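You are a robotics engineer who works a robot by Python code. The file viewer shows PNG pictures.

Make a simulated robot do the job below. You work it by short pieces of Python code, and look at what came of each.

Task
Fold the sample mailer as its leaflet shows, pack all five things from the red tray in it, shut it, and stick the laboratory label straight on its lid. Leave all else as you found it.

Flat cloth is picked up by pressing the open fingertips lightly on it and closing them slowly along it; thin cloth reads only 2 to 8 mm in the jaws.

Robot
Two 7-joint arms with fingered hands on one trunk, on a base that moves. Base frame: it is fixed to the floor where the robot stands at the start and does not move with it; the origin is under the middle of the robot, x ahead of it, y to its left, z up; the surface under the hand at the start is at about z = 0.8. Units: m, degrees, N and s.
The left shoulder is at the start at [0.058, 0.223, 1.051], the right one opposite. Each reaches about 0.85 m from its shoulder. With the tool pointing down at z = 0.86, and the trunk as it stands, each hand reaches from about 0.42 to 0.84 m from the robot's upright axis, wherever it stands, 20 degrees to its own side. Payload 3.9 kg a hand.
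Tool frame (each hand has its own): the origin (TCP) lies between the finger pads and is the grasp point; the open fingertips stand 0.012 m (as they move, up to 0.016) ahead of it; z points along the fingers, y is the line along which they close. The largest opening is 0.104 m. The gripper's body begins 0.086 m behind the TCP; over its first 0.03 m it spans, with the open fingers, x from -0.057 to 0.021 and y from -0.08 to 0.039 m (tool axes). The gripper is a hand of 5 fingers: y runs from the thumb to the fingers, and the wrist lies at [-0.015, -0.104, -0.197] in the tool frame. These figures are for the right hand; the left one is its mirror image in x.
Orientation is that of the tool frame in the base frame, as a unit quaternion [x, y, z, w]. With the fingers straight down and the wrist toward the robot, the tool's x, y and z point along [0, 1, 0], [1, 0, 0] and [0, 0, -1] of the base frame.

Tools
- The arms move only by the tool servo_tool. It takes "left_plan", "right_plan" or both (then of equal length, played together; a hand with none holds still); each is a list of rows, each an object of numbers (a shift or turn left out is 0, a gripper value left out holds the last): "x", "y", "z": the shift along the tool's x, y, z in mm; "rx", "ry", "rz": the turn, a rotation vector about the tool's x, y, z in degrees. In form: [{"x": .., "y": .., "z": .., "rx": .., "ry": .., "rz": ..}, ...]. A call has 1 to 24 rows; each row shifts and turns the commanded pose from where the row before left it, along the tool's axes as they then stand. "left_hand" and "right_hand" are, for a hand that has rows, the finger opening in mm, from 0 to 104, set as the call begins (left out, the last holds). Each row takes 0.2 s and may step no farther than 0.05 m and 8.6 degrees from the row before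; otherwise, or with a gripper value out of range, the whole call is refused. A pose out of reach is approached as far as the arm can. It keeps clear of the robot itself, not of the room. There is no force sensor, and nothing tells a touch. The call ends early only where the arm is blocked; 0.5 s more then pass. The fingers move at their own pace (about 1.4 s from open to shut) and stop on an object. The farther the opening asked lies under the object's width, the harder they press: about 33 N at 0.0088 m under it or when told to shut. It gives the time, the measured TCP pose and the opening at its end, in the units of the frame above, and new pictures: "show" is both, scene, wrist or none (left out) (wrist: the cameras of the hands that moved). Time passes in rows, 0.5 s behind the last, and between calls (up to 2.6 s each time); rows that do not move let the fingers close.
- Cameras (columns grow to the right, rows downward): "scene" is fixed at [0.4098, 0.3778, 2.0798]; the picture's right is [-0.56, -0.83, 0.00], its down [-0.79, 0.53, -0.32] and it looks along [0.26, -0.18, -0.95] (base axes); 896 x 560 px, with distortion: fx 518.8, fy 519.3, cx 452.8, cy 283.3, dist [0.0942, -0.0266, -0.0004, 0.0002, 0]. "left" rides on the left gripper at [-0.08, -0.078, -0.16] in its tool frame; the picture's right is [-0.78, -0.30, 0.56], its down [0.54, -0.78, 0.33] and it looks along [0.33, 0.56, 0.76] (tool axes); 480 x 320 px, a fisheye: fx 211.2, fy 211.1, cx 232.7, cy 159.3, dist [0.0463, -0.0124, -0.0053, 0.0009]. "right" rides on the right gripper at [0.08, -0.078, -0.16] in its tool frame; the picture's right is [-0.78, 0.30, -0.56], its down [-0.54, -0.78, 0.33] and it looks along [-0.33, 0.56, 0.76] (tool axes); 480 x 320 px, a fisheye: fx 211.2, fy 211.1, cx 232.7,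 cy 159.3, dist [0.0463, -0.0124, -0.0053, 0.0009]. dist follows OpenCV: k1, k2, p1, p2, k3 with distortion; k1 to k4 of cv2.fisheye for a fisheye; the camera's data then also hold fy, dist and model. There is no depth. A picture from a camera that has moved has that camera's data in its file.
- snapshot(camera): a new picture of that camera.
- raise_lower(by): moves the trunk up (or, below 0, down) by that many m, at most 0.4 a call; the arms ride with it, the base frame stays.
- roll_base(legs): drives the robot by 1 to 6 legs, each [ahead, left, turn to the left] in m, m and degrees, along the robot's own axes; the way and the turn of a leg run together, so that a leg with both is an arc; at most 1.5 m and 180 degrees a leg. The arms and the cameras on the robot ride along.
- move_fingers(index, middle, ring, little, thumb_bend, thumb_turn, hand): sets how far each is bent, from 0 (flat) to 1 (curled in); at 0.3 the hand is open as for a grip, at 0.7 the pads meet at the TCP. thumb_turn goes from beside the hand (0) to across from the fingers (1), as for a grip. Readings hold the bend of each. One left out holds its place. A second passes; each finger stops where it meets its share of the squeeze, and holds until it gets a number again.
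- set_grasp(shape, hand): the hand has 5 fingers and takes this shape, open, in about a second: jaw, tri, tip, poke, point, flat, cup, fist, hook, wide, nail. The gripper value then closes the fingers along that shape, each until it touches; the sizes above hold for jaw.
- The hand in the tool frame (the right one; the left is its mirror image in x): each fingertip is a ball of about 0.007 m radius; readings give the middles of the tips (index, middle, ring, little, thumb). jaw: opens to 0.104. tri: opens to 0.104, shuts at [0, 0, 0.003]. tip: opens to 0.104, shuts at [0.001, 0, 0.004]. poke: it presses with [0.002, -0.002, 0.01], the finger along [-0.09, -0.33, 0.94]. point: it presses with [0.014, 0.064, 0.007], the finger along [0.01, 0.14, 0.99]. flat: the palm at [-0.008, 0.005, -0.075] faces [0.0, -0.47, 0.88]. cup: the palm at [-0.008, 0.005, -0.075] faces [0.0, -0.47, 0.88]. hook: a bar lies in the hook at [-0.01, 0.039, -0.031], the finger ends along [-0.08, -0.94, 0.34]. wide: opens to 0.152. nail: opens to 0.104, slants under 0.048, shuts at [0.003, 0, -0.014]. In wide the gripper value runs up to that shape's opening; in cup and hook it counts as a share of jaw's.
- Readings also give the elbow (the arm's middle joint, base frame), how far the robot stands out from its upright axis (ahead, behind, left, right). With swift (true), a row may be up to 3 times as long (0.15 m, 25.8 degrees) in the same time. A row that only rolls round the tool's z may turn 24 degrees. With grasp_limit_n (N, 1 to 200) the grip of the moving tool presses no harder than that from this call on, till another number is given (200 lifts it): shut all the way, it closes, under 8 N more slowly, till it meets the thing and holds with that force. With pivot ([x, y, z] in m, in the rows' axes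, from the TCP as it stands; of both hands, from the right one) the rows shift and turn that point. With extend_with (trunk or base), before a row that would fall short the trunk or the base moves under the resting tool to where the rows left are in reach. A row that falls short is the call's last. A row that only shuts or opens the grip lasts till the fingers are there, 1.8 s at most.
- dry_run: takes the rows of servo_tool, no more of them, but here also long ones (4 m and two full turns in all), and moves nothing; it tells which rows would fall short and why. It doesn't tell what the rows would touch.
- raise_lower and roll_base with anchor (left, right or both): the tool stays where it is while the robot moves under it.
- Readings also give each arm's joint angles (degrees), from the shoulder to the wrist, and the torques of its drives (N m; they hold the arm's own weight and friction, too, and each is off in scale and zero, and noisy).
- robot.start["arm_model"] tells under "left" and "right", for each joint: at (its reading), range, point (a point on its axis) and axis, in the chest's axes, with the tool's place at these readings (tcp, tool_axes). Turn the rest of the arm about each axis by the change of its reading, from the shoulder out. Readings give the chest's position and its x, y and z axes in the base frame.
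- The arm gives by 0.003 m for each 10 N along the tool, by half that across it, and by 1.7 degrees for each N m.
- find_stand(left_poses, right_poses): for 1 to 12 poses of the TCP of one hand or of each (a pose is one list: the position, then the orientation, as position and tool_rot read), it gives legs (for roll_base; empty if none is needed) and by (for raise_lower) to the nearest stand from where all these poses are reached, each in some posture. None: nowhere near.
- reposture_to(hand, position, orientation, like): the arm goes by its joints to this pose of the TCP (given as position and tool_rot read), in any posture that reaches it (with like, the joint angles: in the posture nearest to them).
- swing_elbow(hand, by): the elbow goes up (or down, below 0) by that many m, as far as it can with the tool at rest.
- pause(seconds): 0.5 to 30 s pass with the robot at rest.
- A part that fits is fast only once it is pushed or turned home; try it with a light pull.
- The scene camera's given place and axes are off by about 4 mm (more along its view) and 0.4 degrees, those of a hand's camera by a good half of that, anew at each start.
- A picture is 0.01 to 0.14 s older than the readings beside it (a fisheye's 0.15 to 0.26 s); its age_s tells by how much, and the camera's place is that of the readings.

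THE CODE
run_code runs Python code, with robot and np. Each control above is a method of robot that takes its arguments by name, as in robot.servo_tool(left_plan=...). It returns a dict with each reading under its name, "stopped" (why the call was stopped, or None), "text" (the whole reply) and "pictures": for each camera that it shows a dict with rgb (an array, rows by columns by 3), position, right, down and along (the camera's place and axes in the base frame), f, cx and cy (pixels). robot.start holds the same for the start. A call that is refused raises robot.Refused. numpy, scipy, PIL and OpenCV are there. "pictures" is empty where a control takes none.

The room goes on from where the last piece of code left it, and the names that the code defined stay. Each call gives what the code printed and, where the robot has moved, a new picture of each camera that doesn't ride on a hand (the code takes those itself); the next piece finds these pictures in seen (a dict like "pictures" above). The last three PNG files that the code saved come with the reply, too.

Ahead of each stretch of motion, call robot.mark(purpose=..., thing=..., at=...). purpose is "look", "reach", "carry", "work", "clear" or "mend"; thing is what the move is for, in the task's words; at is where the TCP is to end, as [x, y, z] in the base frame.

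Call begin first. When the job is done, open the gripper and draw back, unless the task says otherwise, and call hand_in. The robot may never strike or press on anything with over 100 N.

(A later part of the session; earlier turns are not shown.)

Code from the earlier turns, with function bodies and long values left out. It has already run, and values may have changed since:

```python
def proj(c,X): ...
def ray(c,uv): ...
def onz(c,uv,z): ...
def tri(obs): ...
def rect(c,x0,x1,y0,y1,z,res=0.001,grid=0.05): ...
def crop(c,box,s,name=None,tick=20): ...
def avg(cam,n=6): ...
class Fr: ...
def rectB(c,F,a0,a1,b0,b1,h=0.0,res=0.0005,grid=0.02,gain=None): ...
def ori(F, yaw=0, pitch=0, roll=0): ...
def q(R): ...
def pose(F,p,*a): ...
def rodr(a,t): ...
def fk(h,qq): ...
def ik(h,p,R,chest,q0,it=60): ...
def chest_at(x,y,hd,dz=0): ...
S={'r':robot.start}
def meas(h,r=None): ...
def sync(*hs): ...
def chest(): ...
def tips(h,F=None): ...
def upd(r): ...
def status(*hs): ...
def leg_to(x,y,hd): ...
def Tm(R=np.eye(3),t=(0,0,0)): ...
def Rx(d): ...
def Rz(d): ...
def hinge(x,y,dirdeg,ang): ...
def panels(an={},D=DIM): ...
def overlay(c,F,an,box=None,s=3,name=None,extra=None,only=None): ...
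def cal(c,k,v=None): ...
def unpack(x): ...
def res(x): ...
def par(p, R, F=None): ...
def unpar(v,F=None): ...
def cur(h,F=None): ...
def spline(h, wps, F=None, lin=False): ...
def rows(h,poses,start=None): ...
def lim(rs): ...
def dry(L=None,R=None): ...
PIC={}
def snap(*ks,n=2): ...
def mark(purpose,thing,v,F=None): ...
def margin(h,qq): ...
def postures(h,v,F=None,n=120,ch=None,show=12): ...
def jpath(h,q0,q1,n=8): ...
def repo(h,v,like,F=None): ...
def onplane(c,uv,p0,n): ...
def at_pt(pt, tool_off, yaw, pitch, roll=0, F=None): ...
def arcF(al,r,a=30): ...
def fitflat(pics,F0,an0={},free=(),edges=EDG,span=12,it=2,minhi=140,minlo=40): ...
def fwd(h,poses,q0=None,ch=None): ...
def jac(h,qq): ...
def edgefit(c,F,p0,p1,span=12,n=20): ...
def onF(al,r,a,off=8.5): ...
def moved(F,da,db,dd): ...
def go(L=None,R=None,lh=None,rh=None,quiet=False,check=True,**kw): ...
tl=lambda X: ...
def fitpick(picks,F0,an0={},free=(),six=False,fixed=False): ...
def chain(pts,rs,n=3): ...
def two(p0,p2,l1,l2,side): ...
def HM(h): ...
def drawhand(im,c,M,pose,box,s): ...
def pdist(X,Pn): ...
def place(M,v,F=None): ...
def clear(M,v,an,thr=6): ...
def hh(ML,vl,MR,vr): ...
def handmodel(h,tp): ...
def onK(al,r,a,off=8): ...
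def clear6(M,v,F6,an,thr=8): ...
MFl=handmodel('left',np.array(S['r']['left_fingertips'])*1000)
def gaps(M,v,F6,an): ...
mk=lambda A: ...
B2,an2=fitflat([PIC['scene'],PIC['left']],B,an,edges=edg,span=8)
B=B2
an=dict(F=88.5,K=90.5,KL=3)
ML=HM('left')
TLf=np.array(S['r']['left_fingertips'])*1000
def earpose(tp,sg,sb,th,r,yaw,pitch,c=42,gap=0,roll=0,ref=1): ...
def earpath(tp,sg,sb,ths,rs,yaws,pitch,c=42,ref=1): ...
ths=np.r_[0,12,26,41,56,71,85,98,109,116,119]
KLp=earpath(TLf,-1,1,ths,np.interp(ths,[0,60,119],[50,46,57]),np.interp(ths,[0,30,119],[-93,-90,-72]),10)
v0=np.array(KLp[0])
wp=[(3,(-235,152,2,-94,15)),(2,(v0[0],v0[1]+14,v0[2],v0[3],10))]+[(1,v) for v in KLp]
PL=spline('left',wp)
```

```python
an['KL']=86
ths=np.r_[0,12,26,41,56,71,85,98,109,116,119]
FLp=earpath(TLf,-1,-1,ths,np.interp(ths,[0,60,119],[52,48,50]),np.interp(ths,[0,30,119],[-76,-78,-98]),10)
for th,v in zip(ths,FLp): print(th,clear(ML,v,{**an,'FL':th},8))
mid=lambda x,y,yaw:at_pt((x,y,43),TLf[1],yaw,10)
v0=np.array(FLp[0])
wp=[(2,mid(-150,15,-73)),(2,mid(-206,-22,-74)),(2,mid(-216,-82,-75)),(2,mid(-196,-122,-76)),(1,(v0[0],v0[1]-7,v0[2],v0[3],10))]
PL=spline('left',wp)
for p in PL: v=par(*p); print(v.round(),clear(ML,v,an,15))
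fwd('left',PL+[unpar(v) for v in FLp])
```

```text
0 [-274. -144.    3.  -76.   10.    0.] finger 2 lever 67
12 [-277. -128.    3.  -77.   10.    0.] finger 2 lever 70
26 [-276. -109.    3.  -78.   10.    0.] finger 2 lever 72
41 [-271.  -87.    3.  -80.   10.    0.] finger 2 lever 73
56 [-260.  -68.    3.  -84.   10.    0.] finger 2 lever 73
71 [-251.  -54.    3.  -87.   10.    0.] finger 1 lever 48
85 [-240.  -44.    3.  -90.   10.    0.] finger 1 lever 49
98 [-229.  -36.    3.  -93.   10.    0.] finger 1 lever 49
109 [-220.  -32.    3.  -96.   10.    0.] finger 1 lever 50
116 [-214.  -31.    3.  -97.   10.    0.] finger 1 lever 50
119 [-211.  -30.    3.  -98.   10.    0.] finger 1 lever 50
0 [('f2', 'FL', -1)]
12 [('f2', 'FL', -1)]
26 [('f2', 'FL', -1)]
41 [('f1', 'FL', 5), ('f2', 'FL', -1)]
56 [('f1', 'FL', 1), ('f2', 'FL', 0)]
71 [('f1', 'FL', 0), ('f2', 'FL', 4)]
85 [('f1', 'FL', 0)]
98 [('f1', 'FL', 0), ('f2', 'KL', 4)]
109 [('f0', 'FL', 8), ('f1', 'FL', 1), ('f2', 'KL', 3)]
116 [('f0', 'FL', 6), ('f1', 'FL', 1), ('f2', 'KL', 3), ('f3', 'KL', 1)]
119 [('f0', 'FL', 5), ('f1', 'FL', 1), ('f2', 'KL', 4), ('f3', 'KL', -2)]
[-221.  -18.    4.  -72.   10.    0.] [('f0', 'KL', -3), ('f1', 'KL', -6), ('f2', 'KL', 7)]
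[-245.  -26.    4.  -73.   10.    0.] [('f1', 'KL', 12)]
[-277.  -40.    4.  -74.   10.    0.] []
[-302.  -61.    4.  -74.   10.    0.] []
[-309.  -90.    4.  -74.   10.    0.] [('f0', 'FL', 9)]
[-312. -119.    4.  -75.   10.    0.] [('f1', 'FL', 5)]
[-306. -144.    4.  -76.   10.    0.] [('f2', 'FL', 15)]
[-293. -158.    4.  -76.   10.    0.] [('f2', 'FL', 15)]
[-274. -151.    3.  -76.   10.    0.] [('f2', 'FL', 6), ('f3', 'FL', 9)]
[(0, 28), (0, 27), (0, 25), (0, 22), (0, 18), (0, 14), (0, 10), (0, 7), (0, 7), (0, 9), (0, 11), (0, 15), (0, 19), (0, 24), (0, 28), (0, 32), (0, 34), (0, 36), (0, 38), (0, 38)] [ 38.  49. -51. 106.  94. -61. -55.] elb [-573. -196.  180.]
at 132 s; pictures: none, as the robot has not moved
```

```python
wp=[(2,mid(-155,15,-73)),(2,mid(-214,-24,-75)),(2,mid(-224,-84,-77)),(2,mid(-200,-124,-77)),(1,(v0[0],v0[1]-8,v0[2],v0[3],10))]
PL=spline('left',wp)
mark('reach','left front ear of the mailer',wp[-1][1])
go(L=PL)
snap('scene','left','right')
overlay(PIC['scene'],B,an,(385,215,650,385),5,'s.png')
overlay(PIC['left'],B,an,(80,0,400,240),3,'l.png')
overlay(PIC['right'],B,an,(120,0,360,200),4,'r.png')
print(tips('left').round())
```

```text
NOTE ["left joints allow a turn about the tool's z of: [230.0, 0.0]"]
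t 134.1 base [0.2503, 0.3177, -27.1] chest [0.237, 0.3237, 1.1594]
left tcp [-275.1 -152.2    2. ] err [-1.2 -0.6 -1.5] rot [-0.1  0.2  0.5] open 0.0958 flat 
   q [9.5, 78.3, -47.7, 136.7, 66.7, -27.2, -21.4] tau [3.86, 8.44, 4.29, 5.41, 0.29, 0.87, 0.13] elb [-669. -299.  277.]
[[-185. -143.   43.]
 [-179. -118.   40.]
 [-193.  -99.   44.]
 [-221.  -84.   50.]
 [-220. -180.   57.]]
at 134 s; pictures: scene, s.png, l.png, r.png
```

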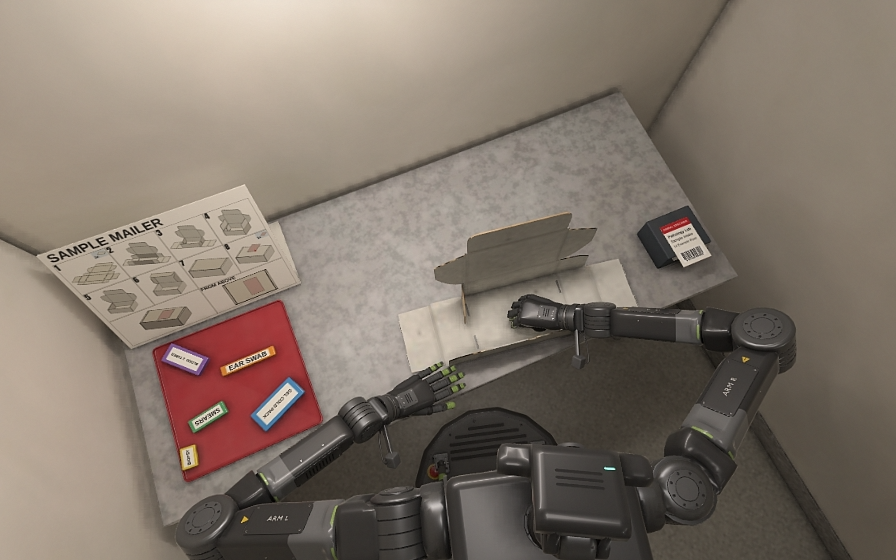

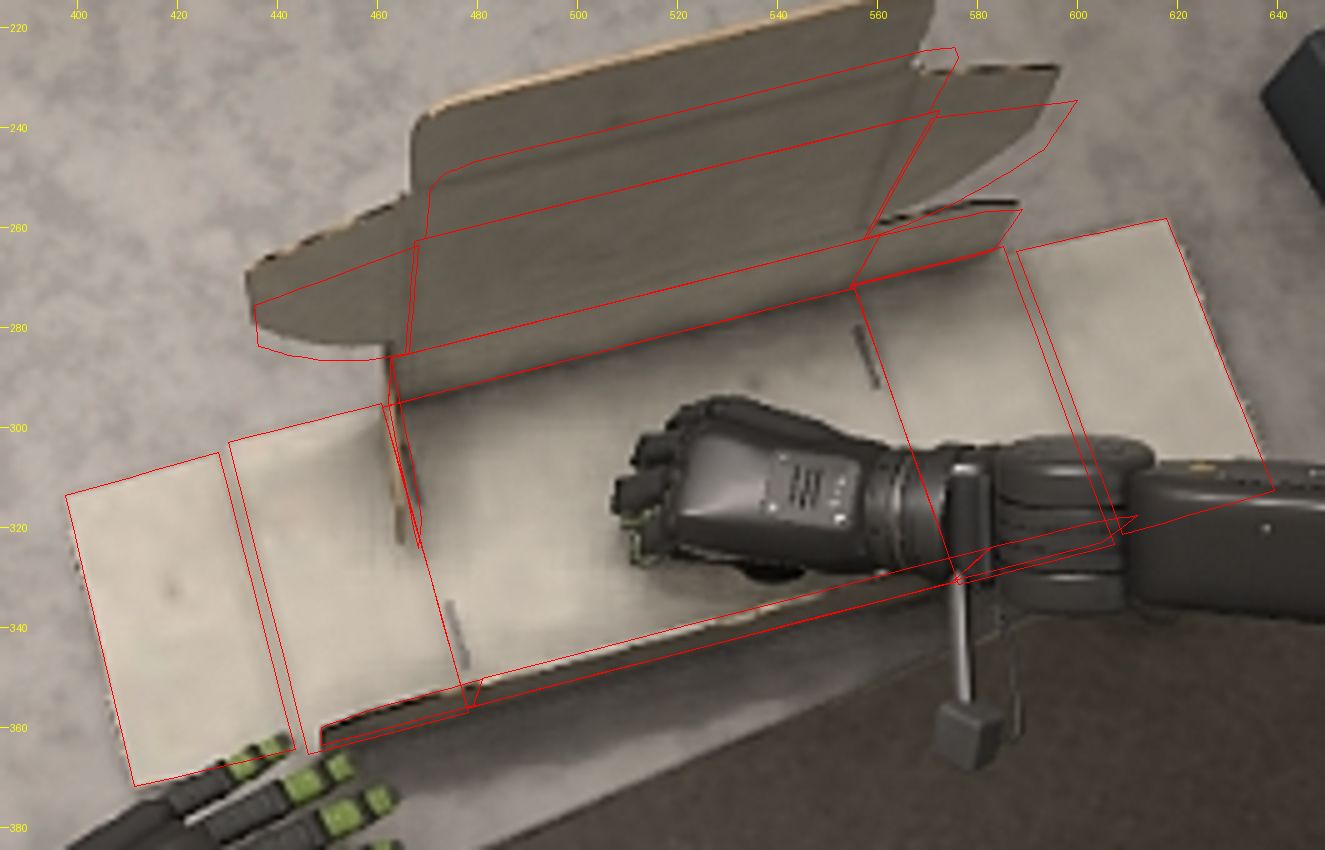

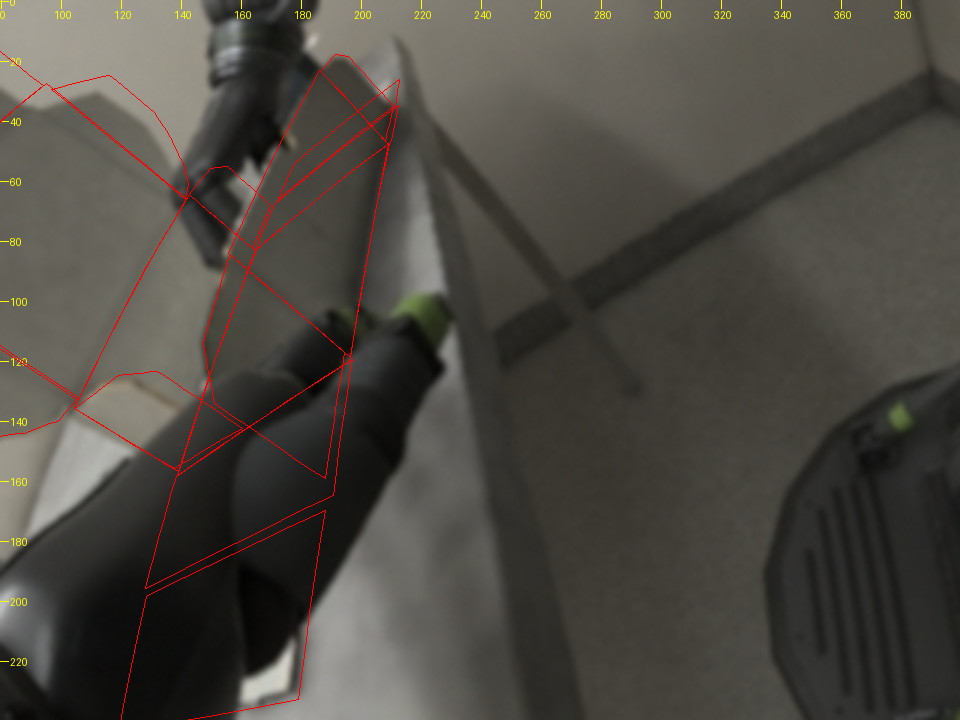

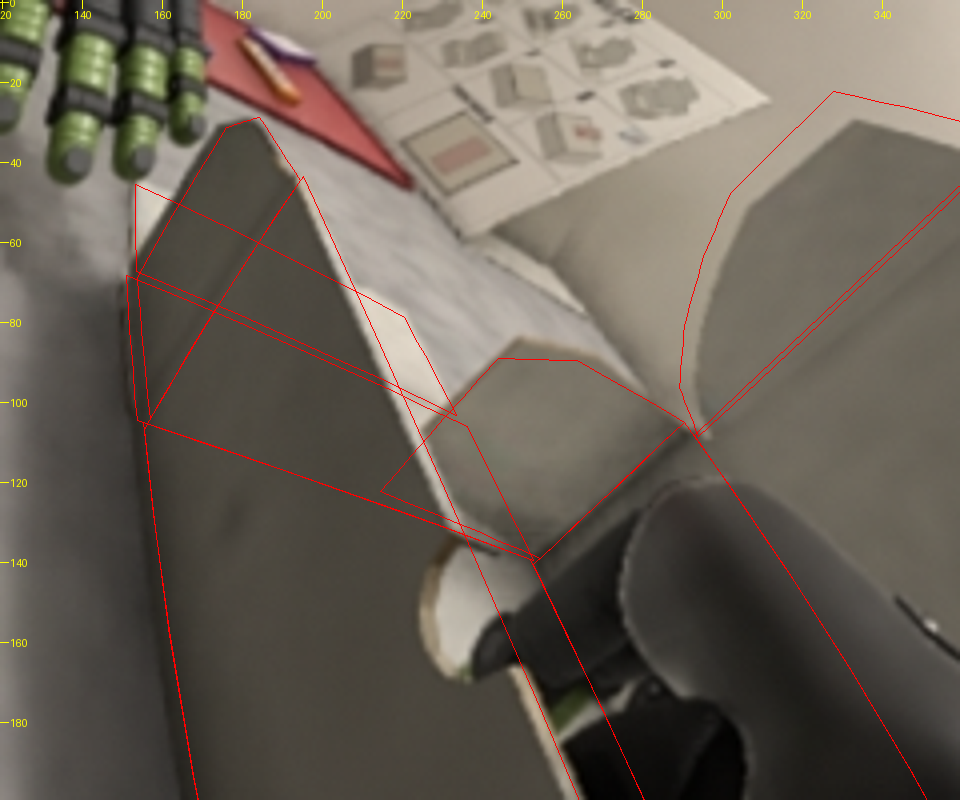

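```python
_,an=fitpick([('right','KL',2,(249,83.5)),('right','KL',3,(267,87.5)),('right','WL',4,(307.5,49.5)),('right','WL',5,(333,29)),('scene','WR',5,(596.5,227.5)),('scene','KL',1,(464.5,323))],B,an,free=('K','KL','lid'),fixed=True)
overlay(PIC['scene'],B,an,(385,195,650,385),5,'s.png')
overlay(PIC['right'],B,an,(120,0,360,200),4,'r.png')
```

```text
pose [0. 0. 0. 0. 0. 0.] deg -19.6 {'K': 85.1, 'KL': 79.1, 'lid': 0.8} res [0.4 0.6 3.6 1.2 0.6 0.8]
at 134 s; pictures: s.png, r.png
```

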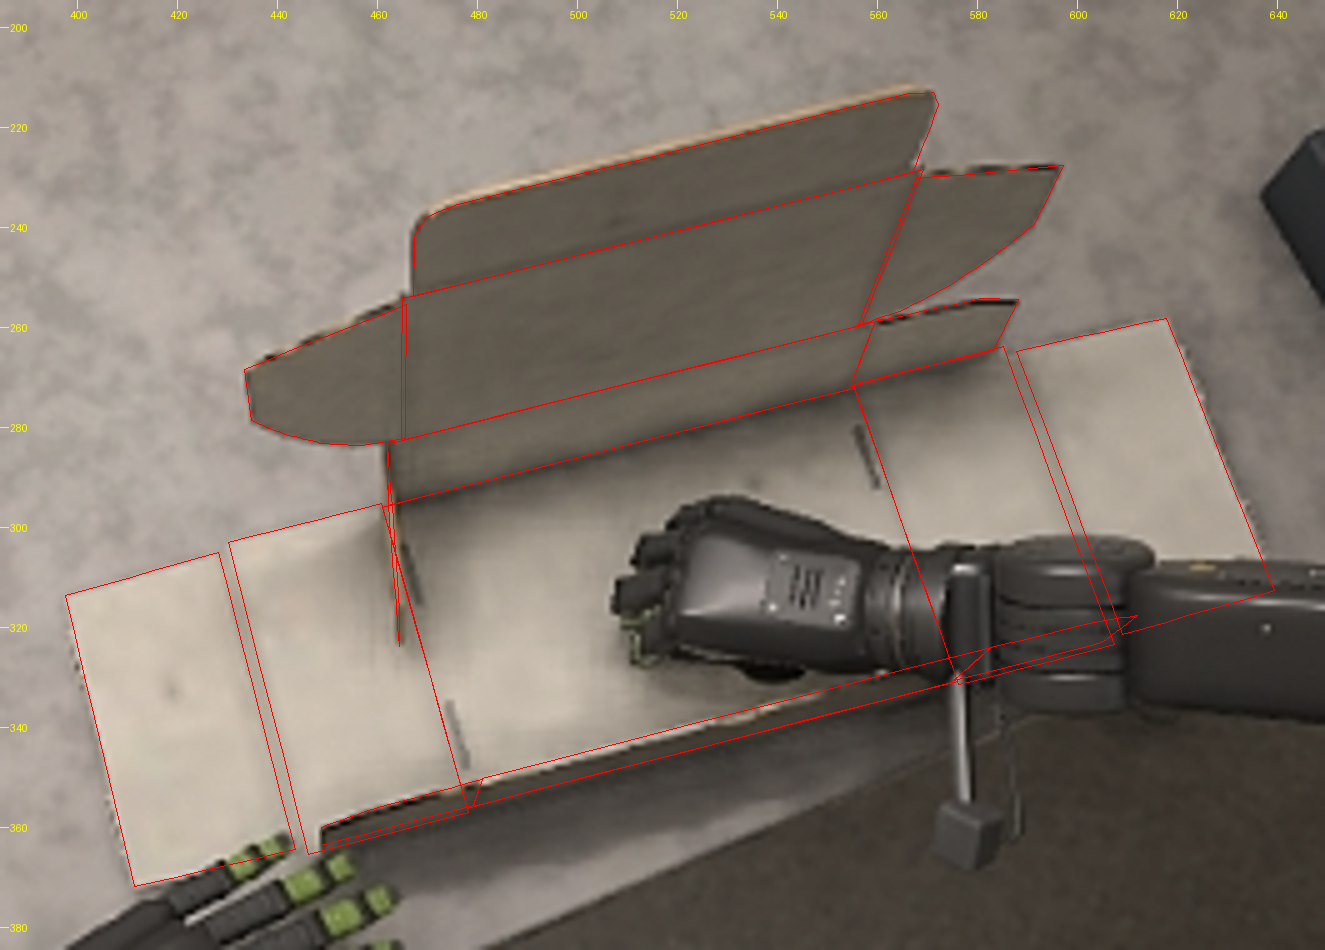

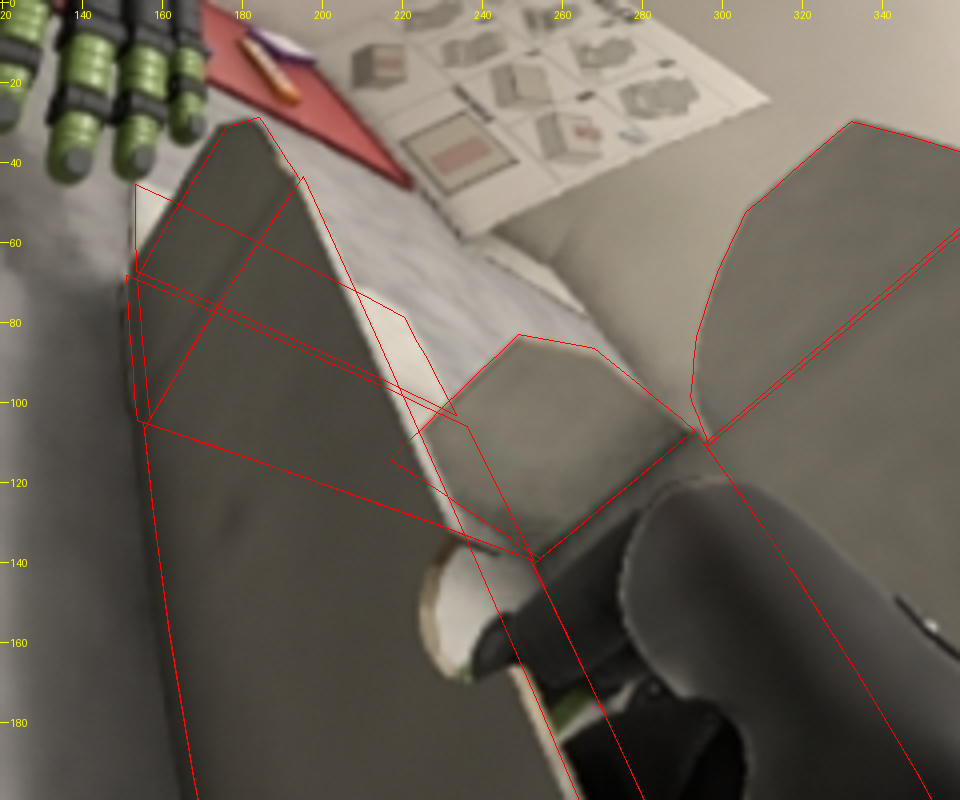

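```python
ths=np.r_[0,12,26,41,56,71,85,98,110,119,124]
cs=np.interp(ths,[0,41,124],[40,30,28])
FLp=[]
for th,r,y,c_ in zip(ths,np.interp(ths,[0,60,85,124],[50,44,44,54]),np.interp(ths,[0,30,124],[-76,-78,-99]),cs):
    v,k,rr=earpose(TLf,-1,-1,th,r,y,10,c_,gap=-1.5*th/124); FLp.append(v); print(th,np.round(v),k,round(rr),clear(ML,v,{**an,'FL':th},5))
PL=[unpar(v) for v in FLp]
mark('work','left front ear of the mailer',FLp[-1])
go(L=PL+[PL[-1]]*3)
snap('scene','left','right')
an['FL']=124
overlay(PIC['scene'],B,an,(385,195,650,385),5,'s.png')
overlay(PIC['left'],B,an,(100,0,420,240),3,'l.png')
overlay(PIC['right'],B,an,(120,0,360,200),4,'r.png')
print(tips('left').round())
```

```text
0 [-272. -144.    1.  -76.   10.    0.] 2 65 [('f2', 'FL', -1)]
12 [-275. -128.   -1.  -77.   10.    0.] 2 68 [('f2', 'FL', -1)]
26 [-274. -110.   -5.  -78.   10.    0.] 2 69 [('f2', 'FL', -1)]
41 [-268.  -89.   -9.  -80.   10.    0.] 2 69 [('f1', 'FL', 5), ('f2', 'FL', -1)]
56 [-258.  -71.   -9.  -84.   10.    0.] 2 69 [('f1', 'FL', 0), ('f2', 'FL', -1)]
71 [-248.  -58.   -9.  -87.   10.    0.] 1 44 [('f1', 'FL', -1), ('f2', 'FL', 3)]
85 [-239.  -48.  -10.  -90.   10.    0.] 1 44 [('f1', 'FL', -1)]
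98 [-228.  -39.  -10.  -93.   10.    0.] 1 47 [('f1', 'FL', -1)]
110 [-217.  -32.  -10.  -96.   10.    0.] 1 50 [('f1', 'FL', -1), ('f3', 'KL', -3)]
119 [-209.  -29.  -10.  -98.   10.    0.] 1 53 [('f0', 'FL', 3), ('f1', 'FL', -1), ('f3', 'KL', -7)]
124 [-204.  -27.  -11.  -99.   10.    0.] 1 54 [('f0', 'FL', 1), ('f1', 'FL', -1), ('f3', 'KL', -7)]
NOTE ["left joints allow a turn about the tool's z of: [150.0, -150.0]"]
t 137.3 base [0.2503, 0.3177, -27.1] chest [0.2383, 0.3225, 1.1618]
left tcp [-203.8  -28.7  -13.2] err [-0.2 -1.2 -2.7] rot [ 0.1  0.2 -0.1] open 0.0958 flat 
   q [37.9, 47.7, -52.8, 103.7, 93.6, -60.1, -57.7] tau [9.41, 3.45, 5.81, 5.69, 0.81, 0.4, 0.18] elb [-563. -193.  178.]
[[-117.  -54.   28.]
 [-101.  -34.   25.]
 [-108.  -10.   28.]
 [-128.   15.   35.]
 [-163.  -76.   42.]]
at 137 s; pictures: scene, s.png, l.png, r.png
```

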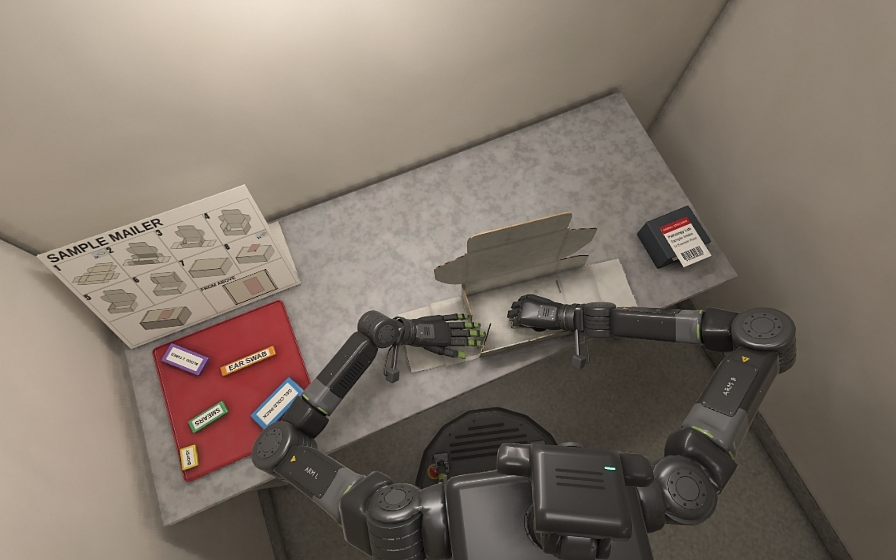

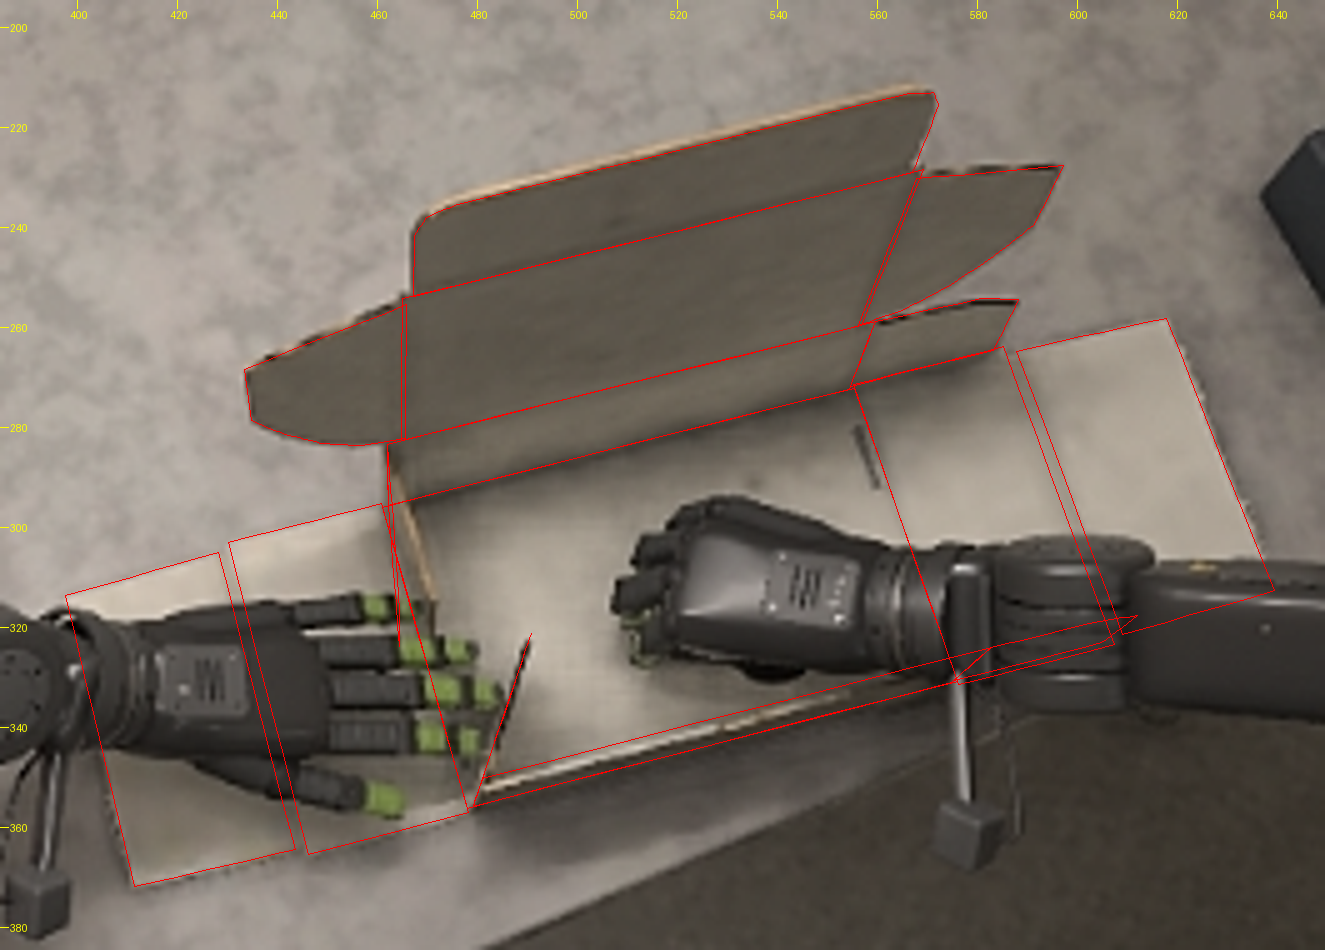

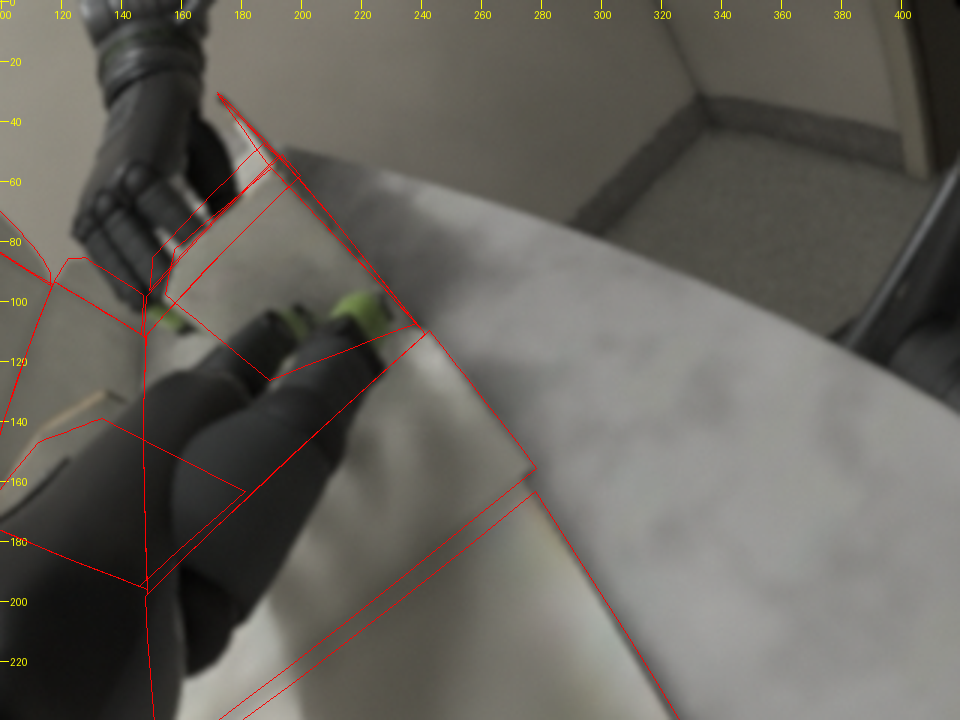

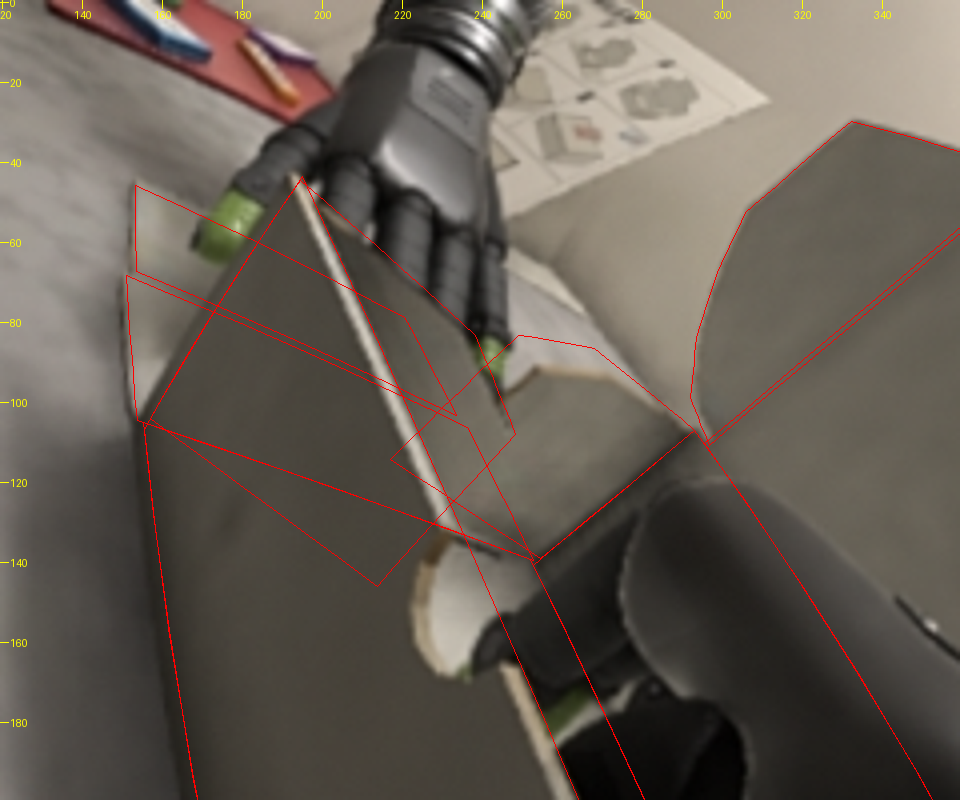

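```python
an.update(FL=85,F=86.5)
MR=HM('right')
wl=[(2,(-245,-32,0,-96,10)),(2,(-255,-50,50,-86,11)),(3,(-205,-75,112,-66,10))]
wr=[(2,(-5,-26,45,63,19)),(3,(60,-22,118,70,15)),(2,(135,-15,130,76,12))]
PL=spline('left',wl); PR=spline('right',wr)
for p,r in zip(PL,PR):
    v=par(*p); w=par(*r); print(v.round(),clear(ML,v,an,12),w.round(),clear(MR,w,an,12),hh(ML,v,MR,w))
ql=fwd('left',PL); qr=fwd('right',PR)
# later poses
fwd('left',[unpar(v) for v in [(-120,-81,120,-30,5,0),(-45,-83,110,0,0,0),(-45,-83,60,0,0,0),(-155,-83,60,0,0,0)]],ql)
```

```text
[-229.  -29.   -7.  -98.   10.    0.] [('f0', 'FL', 6), ('f1', 'FL', -6), ('f2', 'FL', -6), ('f2', 'KL', 8), ('f3', 'KL', 7)] [ -9. -27.  21.  62.  20.   0.] [('f0', 'table', 11)] (85, 'f1', 'f0')
[-245.  -32.    0.  -96.   10.    0.] [('f1', 'FL', 4), ('f2', 'FL', 10), ('f2', 'KL', 11)] [ -5. -26.  45.  63.  19.   0.] [] (106, 'f1', 'f0')
[-252.  -40.   21.  -92.   11.    0.] [('f1', 'FL', 12)] [  8. -25.  72.  65.  18.   0.] [] (127, 'f1', 'f0')
[-255.  -50.   50.  -86.   11.    0.] [] [ 32. -24. 100.  67.  17.   0.] [] (154, 'f1', 'f0')
[-249.  -59.   72.  -80.   11.    0.] [] [ 60. -22. 118.  70.  15.   0.] [] (175, 'f1', 'f0')
[-231.  -67.   93.  -73.   11.    0.] [] [ 94. -19. 126.  73.  14.   0.] [] (190, 'f1', 'f1')
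[-205.  -75.  112.  -66.   10.    0.] [] [135. -15. 130.  76.  12.   0.] [] (207, 'f1', 'f1')
[(0, 40), (0, 37), (0, 32), (0, 24), (0, 18), (0, 11), (0, 5)] [ 39.  61. -47. 139.  62. -56.   9.] elb [-616. -217.  227.]
[(0, 19), (0, 12), (0, 2), (0, 1), (0, 3), (0, 2), (0, 1)] [ 124.   54. -146.   99.  -13.   43.   87.] elb [ 367. -283.  451.]
[(0, 4), (0, 1), (0, 6), (0, 9)] [  74.   27.  -98.  135.   33. -106.  112.] elb [-448.  -67.  262.]
at 137 s; pictures: none, as the robot has not moved
```

```python
TRf=TLf*[-1,1,1]
Bn=moved(B,-100,10,0)
print('L pinch'); _=postures('left',(-45,-83,60,0,0,0),show=5)
print('L pinch after slide'); _=postures('left',(-45,-83,60,0,0,0),Bn,show=5)
for nm,v in [('back ear',at_pt((178,118,40),TRf[1],93,10)),('front ear',at_pt((180,-118,40),TRf[1],77,10)),('under',at_pt((260,-35,10),TRf[1],65,10)),('roll',(120,-10,45,90,0,0))]:
    print(nm,np.round(v)); _=postures('right',v,Bn,show=3)
wl=[(2,(-245,-32,0,-96,10)),(2,(-245,-42,50,-84,8)),(3,(-175,-55,108,-58,5))]
PL=spline('left',wl)
dry(L=PL+[unpar(v) for v in [(-120,-70,115,-35,3,0),(-80,-80,115,-15,1,0),(-45,-83,110,0,0,0),(-45,-83,60,0,0,0),(-145,-73,60,0,0,0)]],R=PR)
```

```text
L pinch
[  89.    4. -108.  118. -132.   97.  -55.] marg 18 elb [-314.  -42.  335.] wr [ -60. -187.  257.]
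[ 112.   -7. -125.  118.   62.  -75.  141.] marg 16 elb [-256.  -69.  455.] wr [ -60. -187.  257.]
[ 118.  -12. -129.  118. -115.   68.  -35.] marg 11 elb [-235.  -88.  484.] wr [ -60. -187.  257.]
[  81.    6. -101.  118.   42. -104.  119.] marg 11 elb [-327.  -47.  288.] wr [ -60. -187.  257.]
[  71.    7.  -93.  118. -146.  110.  -70.] marg 5 elb [-335.  -62.  239.] wr [ -60. -187.  257.]
L pinch after slide
[  83.   25. -105.  133. -142.  100.  -63.] marg 11 elb [-432.  -52.  303.] wr [-160. -177.  257.]
[ 109.   12. -128.  133.   49.  -80.  139.] marg 11 elb [-365.  -48.  439.] wr [-160. -177.  257.]
[  87.   23. -109.  133.   40.  -98.  121.] marg 11 elb [-426.  -48.  324.] wr [-160. -177.  257.]
[  -0.  -18.  -31.  133.  -37. -101.   14.] marg 5 elb [-246. -381.   50.] wr [-160. -177.  257.]
[  62.   26.  -85.  133. -154.  112.  -81.] marg 3 elb [-446.  -92.  204.] wr [-160. -177.  257.]
back ear [281. 112.   1.  93.  10.   0.]
front ear [ 278. -152.    1.   77.   10.    0.]
[  71.   80. -101.  110.  -49.   43.   92.] marg 34 elb [ 413. -402.  329.] wr [ 314. -158.  178.]
[ 36.  79. -61. 110. -57.  48.  98.] marg 34 elb [ 409. -419.  299.] wr [ 314. -158.  178.]
[ 65.  80. -95. 110. 129. -44. -87.] marg 34 elb [ 412. -405.  324.] wr [ 314. -158.  178.]
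under [348. -89. -29.  65.  10.   0.]
[ 51.  75. -78.  91. -46.  46.  90.] marg 53 elb [ 406. -387.  293.] wr [ 379. -123.  148.]
[ 15.  65. -27.  91. 112. -60. -78.] marg 52 elb [ 384. -417.  220.] wr [ 379. -123.  148.]
[  8.  53.  -8.  91.  98. -73. -75.] marg 42 elb [ 350. -424.  163.] wr [ 379. -123.  148.]
roll [120 -10  45  90   0   0]
[ 74.  42. -85.  94. 105. -60. -55.] marg 50 elb [ 322. -212.  279.] wr [124.  15. 242.]
[ 80.  42. -93.  94. -70.  55. 123.] marg 49 elb [ 323. -206.  302.] wr [124.  15. 242.]
[  88.   41. -104.   94.  118.  -49.  -60.] marg 43 elb [ 320. -197.  333.] wr [124.  15. 242.]
left 12 (np.float64(100.5), np.float64(23.1))
   every row is in reach
left fingertips at the last pose, as now bent (base frame): [[0.666, 0.164, 0.884], [0.685, 0.182, 0.879], [0.684, 0.206, 0.883], [0.669, 0.234, 0.895], [0.619, 0.151, 0.906]]
right 7 (np.float64(41.8), np.float64(3.5))
   every row is in reach
right fingertips at the last pose, as now bent (base frame): [[0.538, -0.07, 0.928], [0.55, -0.08, 0.929], [0.567, -0.089, 0.932], [0.579, -0.099, 0.944], [0.543, -0.074, 0.932]]
at 137 s; pictures: scene
```

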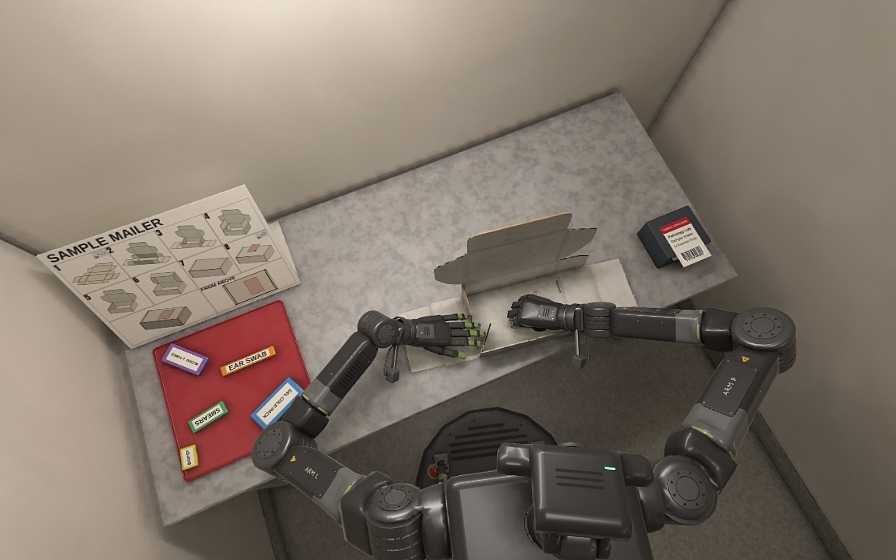

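```python
wl=[(2,(-245,-32,0,-96,10)),(2,(-245,-42,50,-84,8)),(4,(-170,-60,110,-56,5))]
wr=[(2,(-5,-26,45,63,19)),(3,(70,-25,112,70,15)),(3,(190,-40,115,76,12))]
PL=spline('left',wl); PR=spline('right',wr)
mark('clear','left front ear and floor of the mailer',wl[-1][1])
go(L=PL,R=PR)
r=upd(robot.roll_base(legs=[[-0.12,0,0]],anchor='both')); print(r['text'][-300:])
upd(robot.set_grasp(shape='jaw',hand='left')); upd(robot.set_grasp(shape='flat',hand='right'))
status(); sync()
snap('scene','left','right')
overlay(PIC['scene'],B,an,(385,195,650,385),5,'s.png')
overlay(PIC['left'],B,an,(0,0,480,320),2,'l.png')
overlay(PIC['right'],B,an,(0,0,480,320),2,'r.png')
```

```text
NOTE ["left joints allow a turn about the tool's z of: [220.0, -50.0]", "right joints allow a turn about the tool's z of: [30.0, -290.0]"]
t 140.4 base [0.2502, 0.3177, -27.1] chest [0.2396, 0.3206, 1.1586]
left tcp [-169.5  -61.7  108.8] err [ 0.5 -1.7 -1.2] rot [ 0.2 -0.   0.1] open 0.0958 flat 
   q [44.8, 46.9, -51.0, 137.8, 49.8, -74.2, 26.2] tau [9.3, 2.74, 5.37, 3.95, -0.26, 0.73, 0.13] elb [-560. -171.  191.]
right tcp [191.5 -40.7 116. ] err [ 1.5 -0.7  1. ] rot [-0.2 -0.1 -0.2] open 0.0 jaw 
   q [119.5, 67.0, -137.6, 98.1, -26.8, 51.3, 90.5] tau [12.79, -4.53, 7.71, -1.0, 0.73, -0.1, 0.13] elb [ 399. -333.  406.]
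t_elbow: [0.1637, -0.1483, 1.1932]
trunk travel left (down, up): [-0.274, 0.117]
robot x, y, heading: [0.1443, 0.3753, -27.2]
stands out: [0.602, 0.381, 0.493, 0.531]
chest position: [0.1334, 0.3757, 1.1588]
chest axes: [[0.8879, -0.457, -0.0526], [0.4576, 0.8891, 0.0007], [0.0464, -0.0247, 0.9986]]
t 145.6 base [0.1444, 0.3752, -27.2] chest [0.1334, 0.3758, 1.1588]
left tcp [-170.8  -63.2  107.8] err [-0.8 -3.2 -2.2] rot [ 0.2 -0.   0. ] open 0.1041 jaw 
   q [53.1, 39.0, -50.7, 113.0, 57.8, -69.5, 10.5] tau [12.5, 0.88, 6.3, 4.21, -0.1, 0.73, 0.12] elb [-535. -249.  198.]
right tcp [191.8 -39.9 115. ] err [1.8 0.1 0. ] rot [-0.2 -0.1 -0.2] open 0.0961 flat 
   q [104.7, 47.6, -127.2, 65.2, -15.7, 63.2, 83.4] tau [17.35, -1.58, 7.29, -2.08, 0.94, 0.09, 0.13] elb [ 330. -347.  392.]
at 146 s; pictures: scene, s.png, l.png, r.png
```

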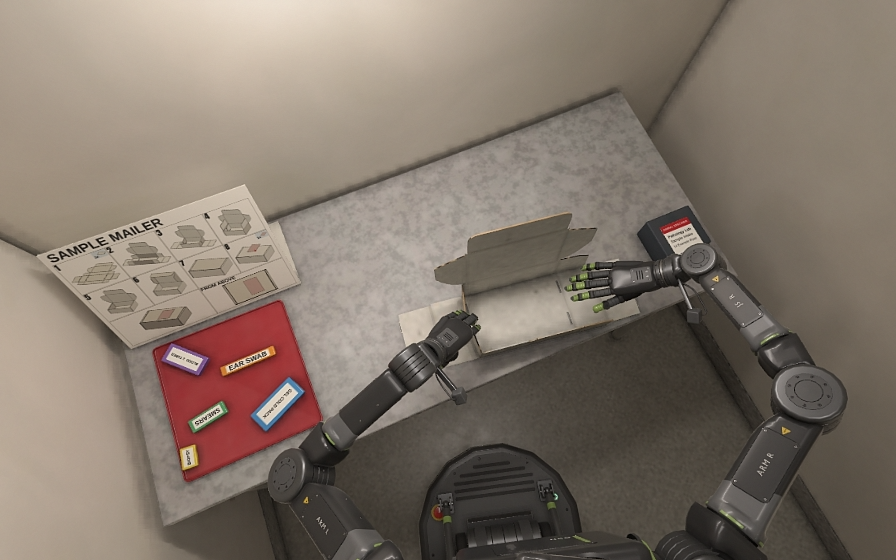

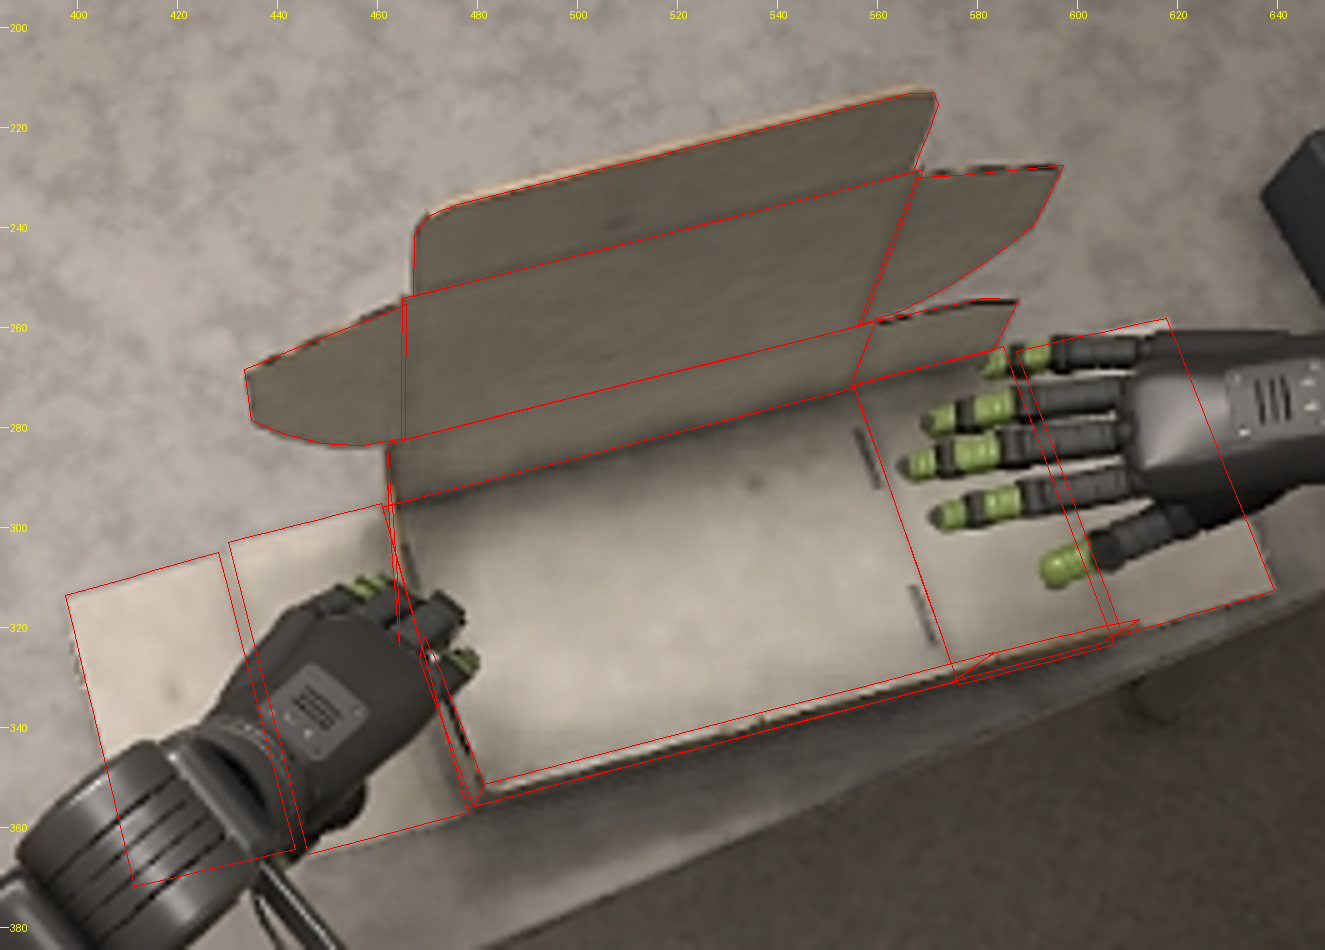

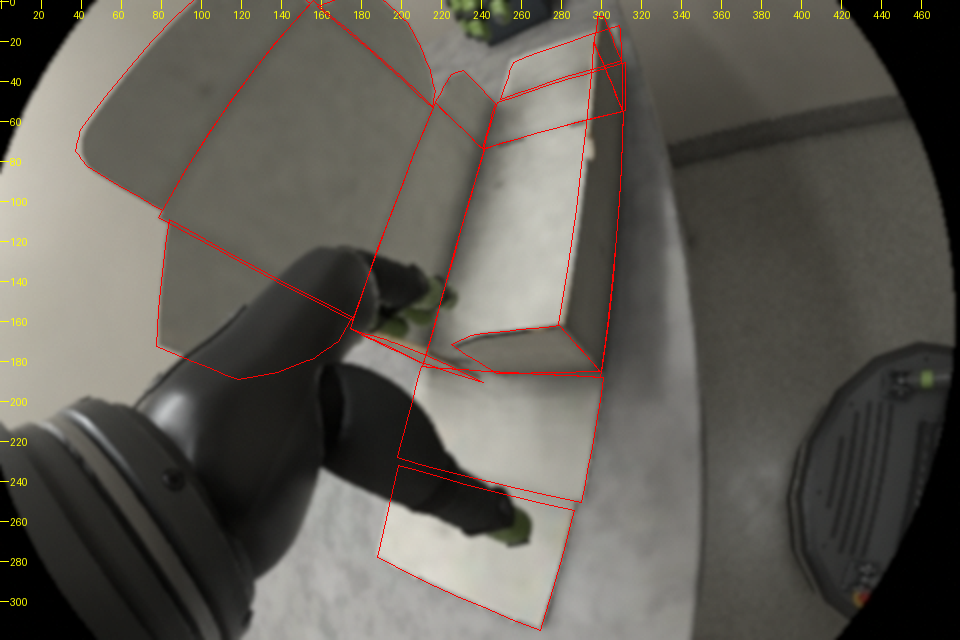

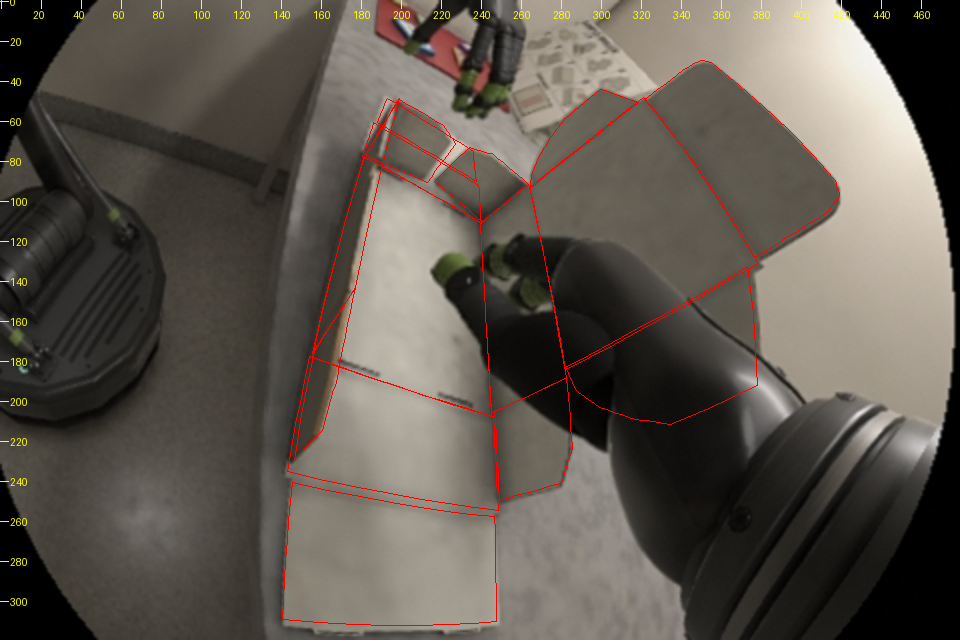

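```python
an.update(F=85.5,FL=84)
ML=HM('left'); MR=handmodel('right',TRf)
wl=[(4,(-95,-80,116,-26,2)),(3,(-50,-86,106,-4,0)),(3,(-45,-86,72,0,0)),(2,(-45,-86,58,0,0))]
wr=[(6,(290,-45,100,72,11)),(6,(325,-40,75,70,10))]
PL=spline('left',wl); PR=spline('right',wr)
for p,r in zip(PL,PR):
    v=par(*p); w=par(*r); print(v.round(),clear(ML,v,an,12),w.round(),clear(MR,w,an,12),hh(ML,v,MR,w))
mark('reach','front wall of the mailer',wl[-1][1])
go(L=PL,R=PR,lh=36)
snap('left')
overlay(PIC['left'],B,an,(120,40,400,280),3,'l.png')
print(tips('left').round())
```

```text
[-150.  -68.  112.  -48.    4.   -0.] [] [213. -41. 113.  75.  12.  -0.] [] (207, 'f0', 'f1')
[-131.  -73.  114.  -41.    3.   -0.] [] [233. -43. 111.  75.  12.  -0.] [] (212, 'f0', 'f1')
[-112.  -77.  116.  -33.    3.   -0.] [] [251. -44. 109.  74.  12.  -0.] [] (217, 'f0', 'f1')
[-95. -80. 116. -26.   2.   0.] [] [267. -44. 106.  73.  11.  -0.] [] (222, 'f0', 'f1')
[-77. -83. 115. -18.   1.   0.] [] [280. -45. 103.  72.  11.  -0.] [] (225, 'f0', 'f1')
[-59. -85. 111.  -9.   0.   0.] [] [290. -45. 100.  72.  11.   0.] [] (226, 'f0', 'f1')
[-50. -86. 106.  -4.   0.   0.] [] [298. -45.  97.  72.  11.   0.] [] (231, 'f0', 'f1')
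[-47. -86.  97.  -2.   0.   0.] [] [306. -44.  93.  71.  11.   0.] [] (238, 'f0', 'f1')
[-46. -86.  83.  -1.   0.   0.] [] [314. -44.  89.  71.  10.   0.] [] (237, 'cam', 'th')
[-45. -86.  72.   0.   0.   0.] [] [319. -43.  85.  70.  10.   0.] [] (238, 'cam', 'th')
[-45. -86.  64.   0.   0.   0.] [] [323. -42.  80.  70.  10.   0.] [] (241, 'cam', 'th')
[-45. -86.  58.   0.   0.   0.] [] [325. -40.  75.  70.  10.   0.] [] (242, 'cam', 'th')
NOTE ["left joints allow a turn about the tool's z of: [230.0, -100.0]", "right joints allow a turn about the tool's z of: [60.0, -10.0]"]
t 149.2 base [0.1444, 0.3752, -27.2] chest [0.1325, 0.3752, 1.1598]
left tcp [-46.  -84.7  59.1] err [-1.   1.3  1.1] rot [-0.2  0.   0.2] open 0.0357 jaw 
   q [60.9, 7.7, -73.4, 100.0, 21.4, -102.5, 81.3] tau [13.88, -3.2, 5.82, 4.61, -0.63, -0.06, 0.14] elb [-355. -201.  188.]
right tcp [324.2 -39.4  75.5] err [-0.8  0.6  0.5] rot [-0.   0.2  0.1] open 0.0961 flat 
   q [91.5, 45.0, -122.6, 32.8, -13.7, 80.7, 73.8] tau [18.28, 0.56, 4.74, -2.52, 0.87, 0.16, 0.2] elb [ 323. -332.  340.]
[[ -40.  -59.   55.]
 [ -57.  -60.   55.]
 [ -73.  -58.   59.]
 [ -87.  -57.   71.]
 [ -46. -111.   56.]]
at 149 s; pictures: scene, l.png
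```

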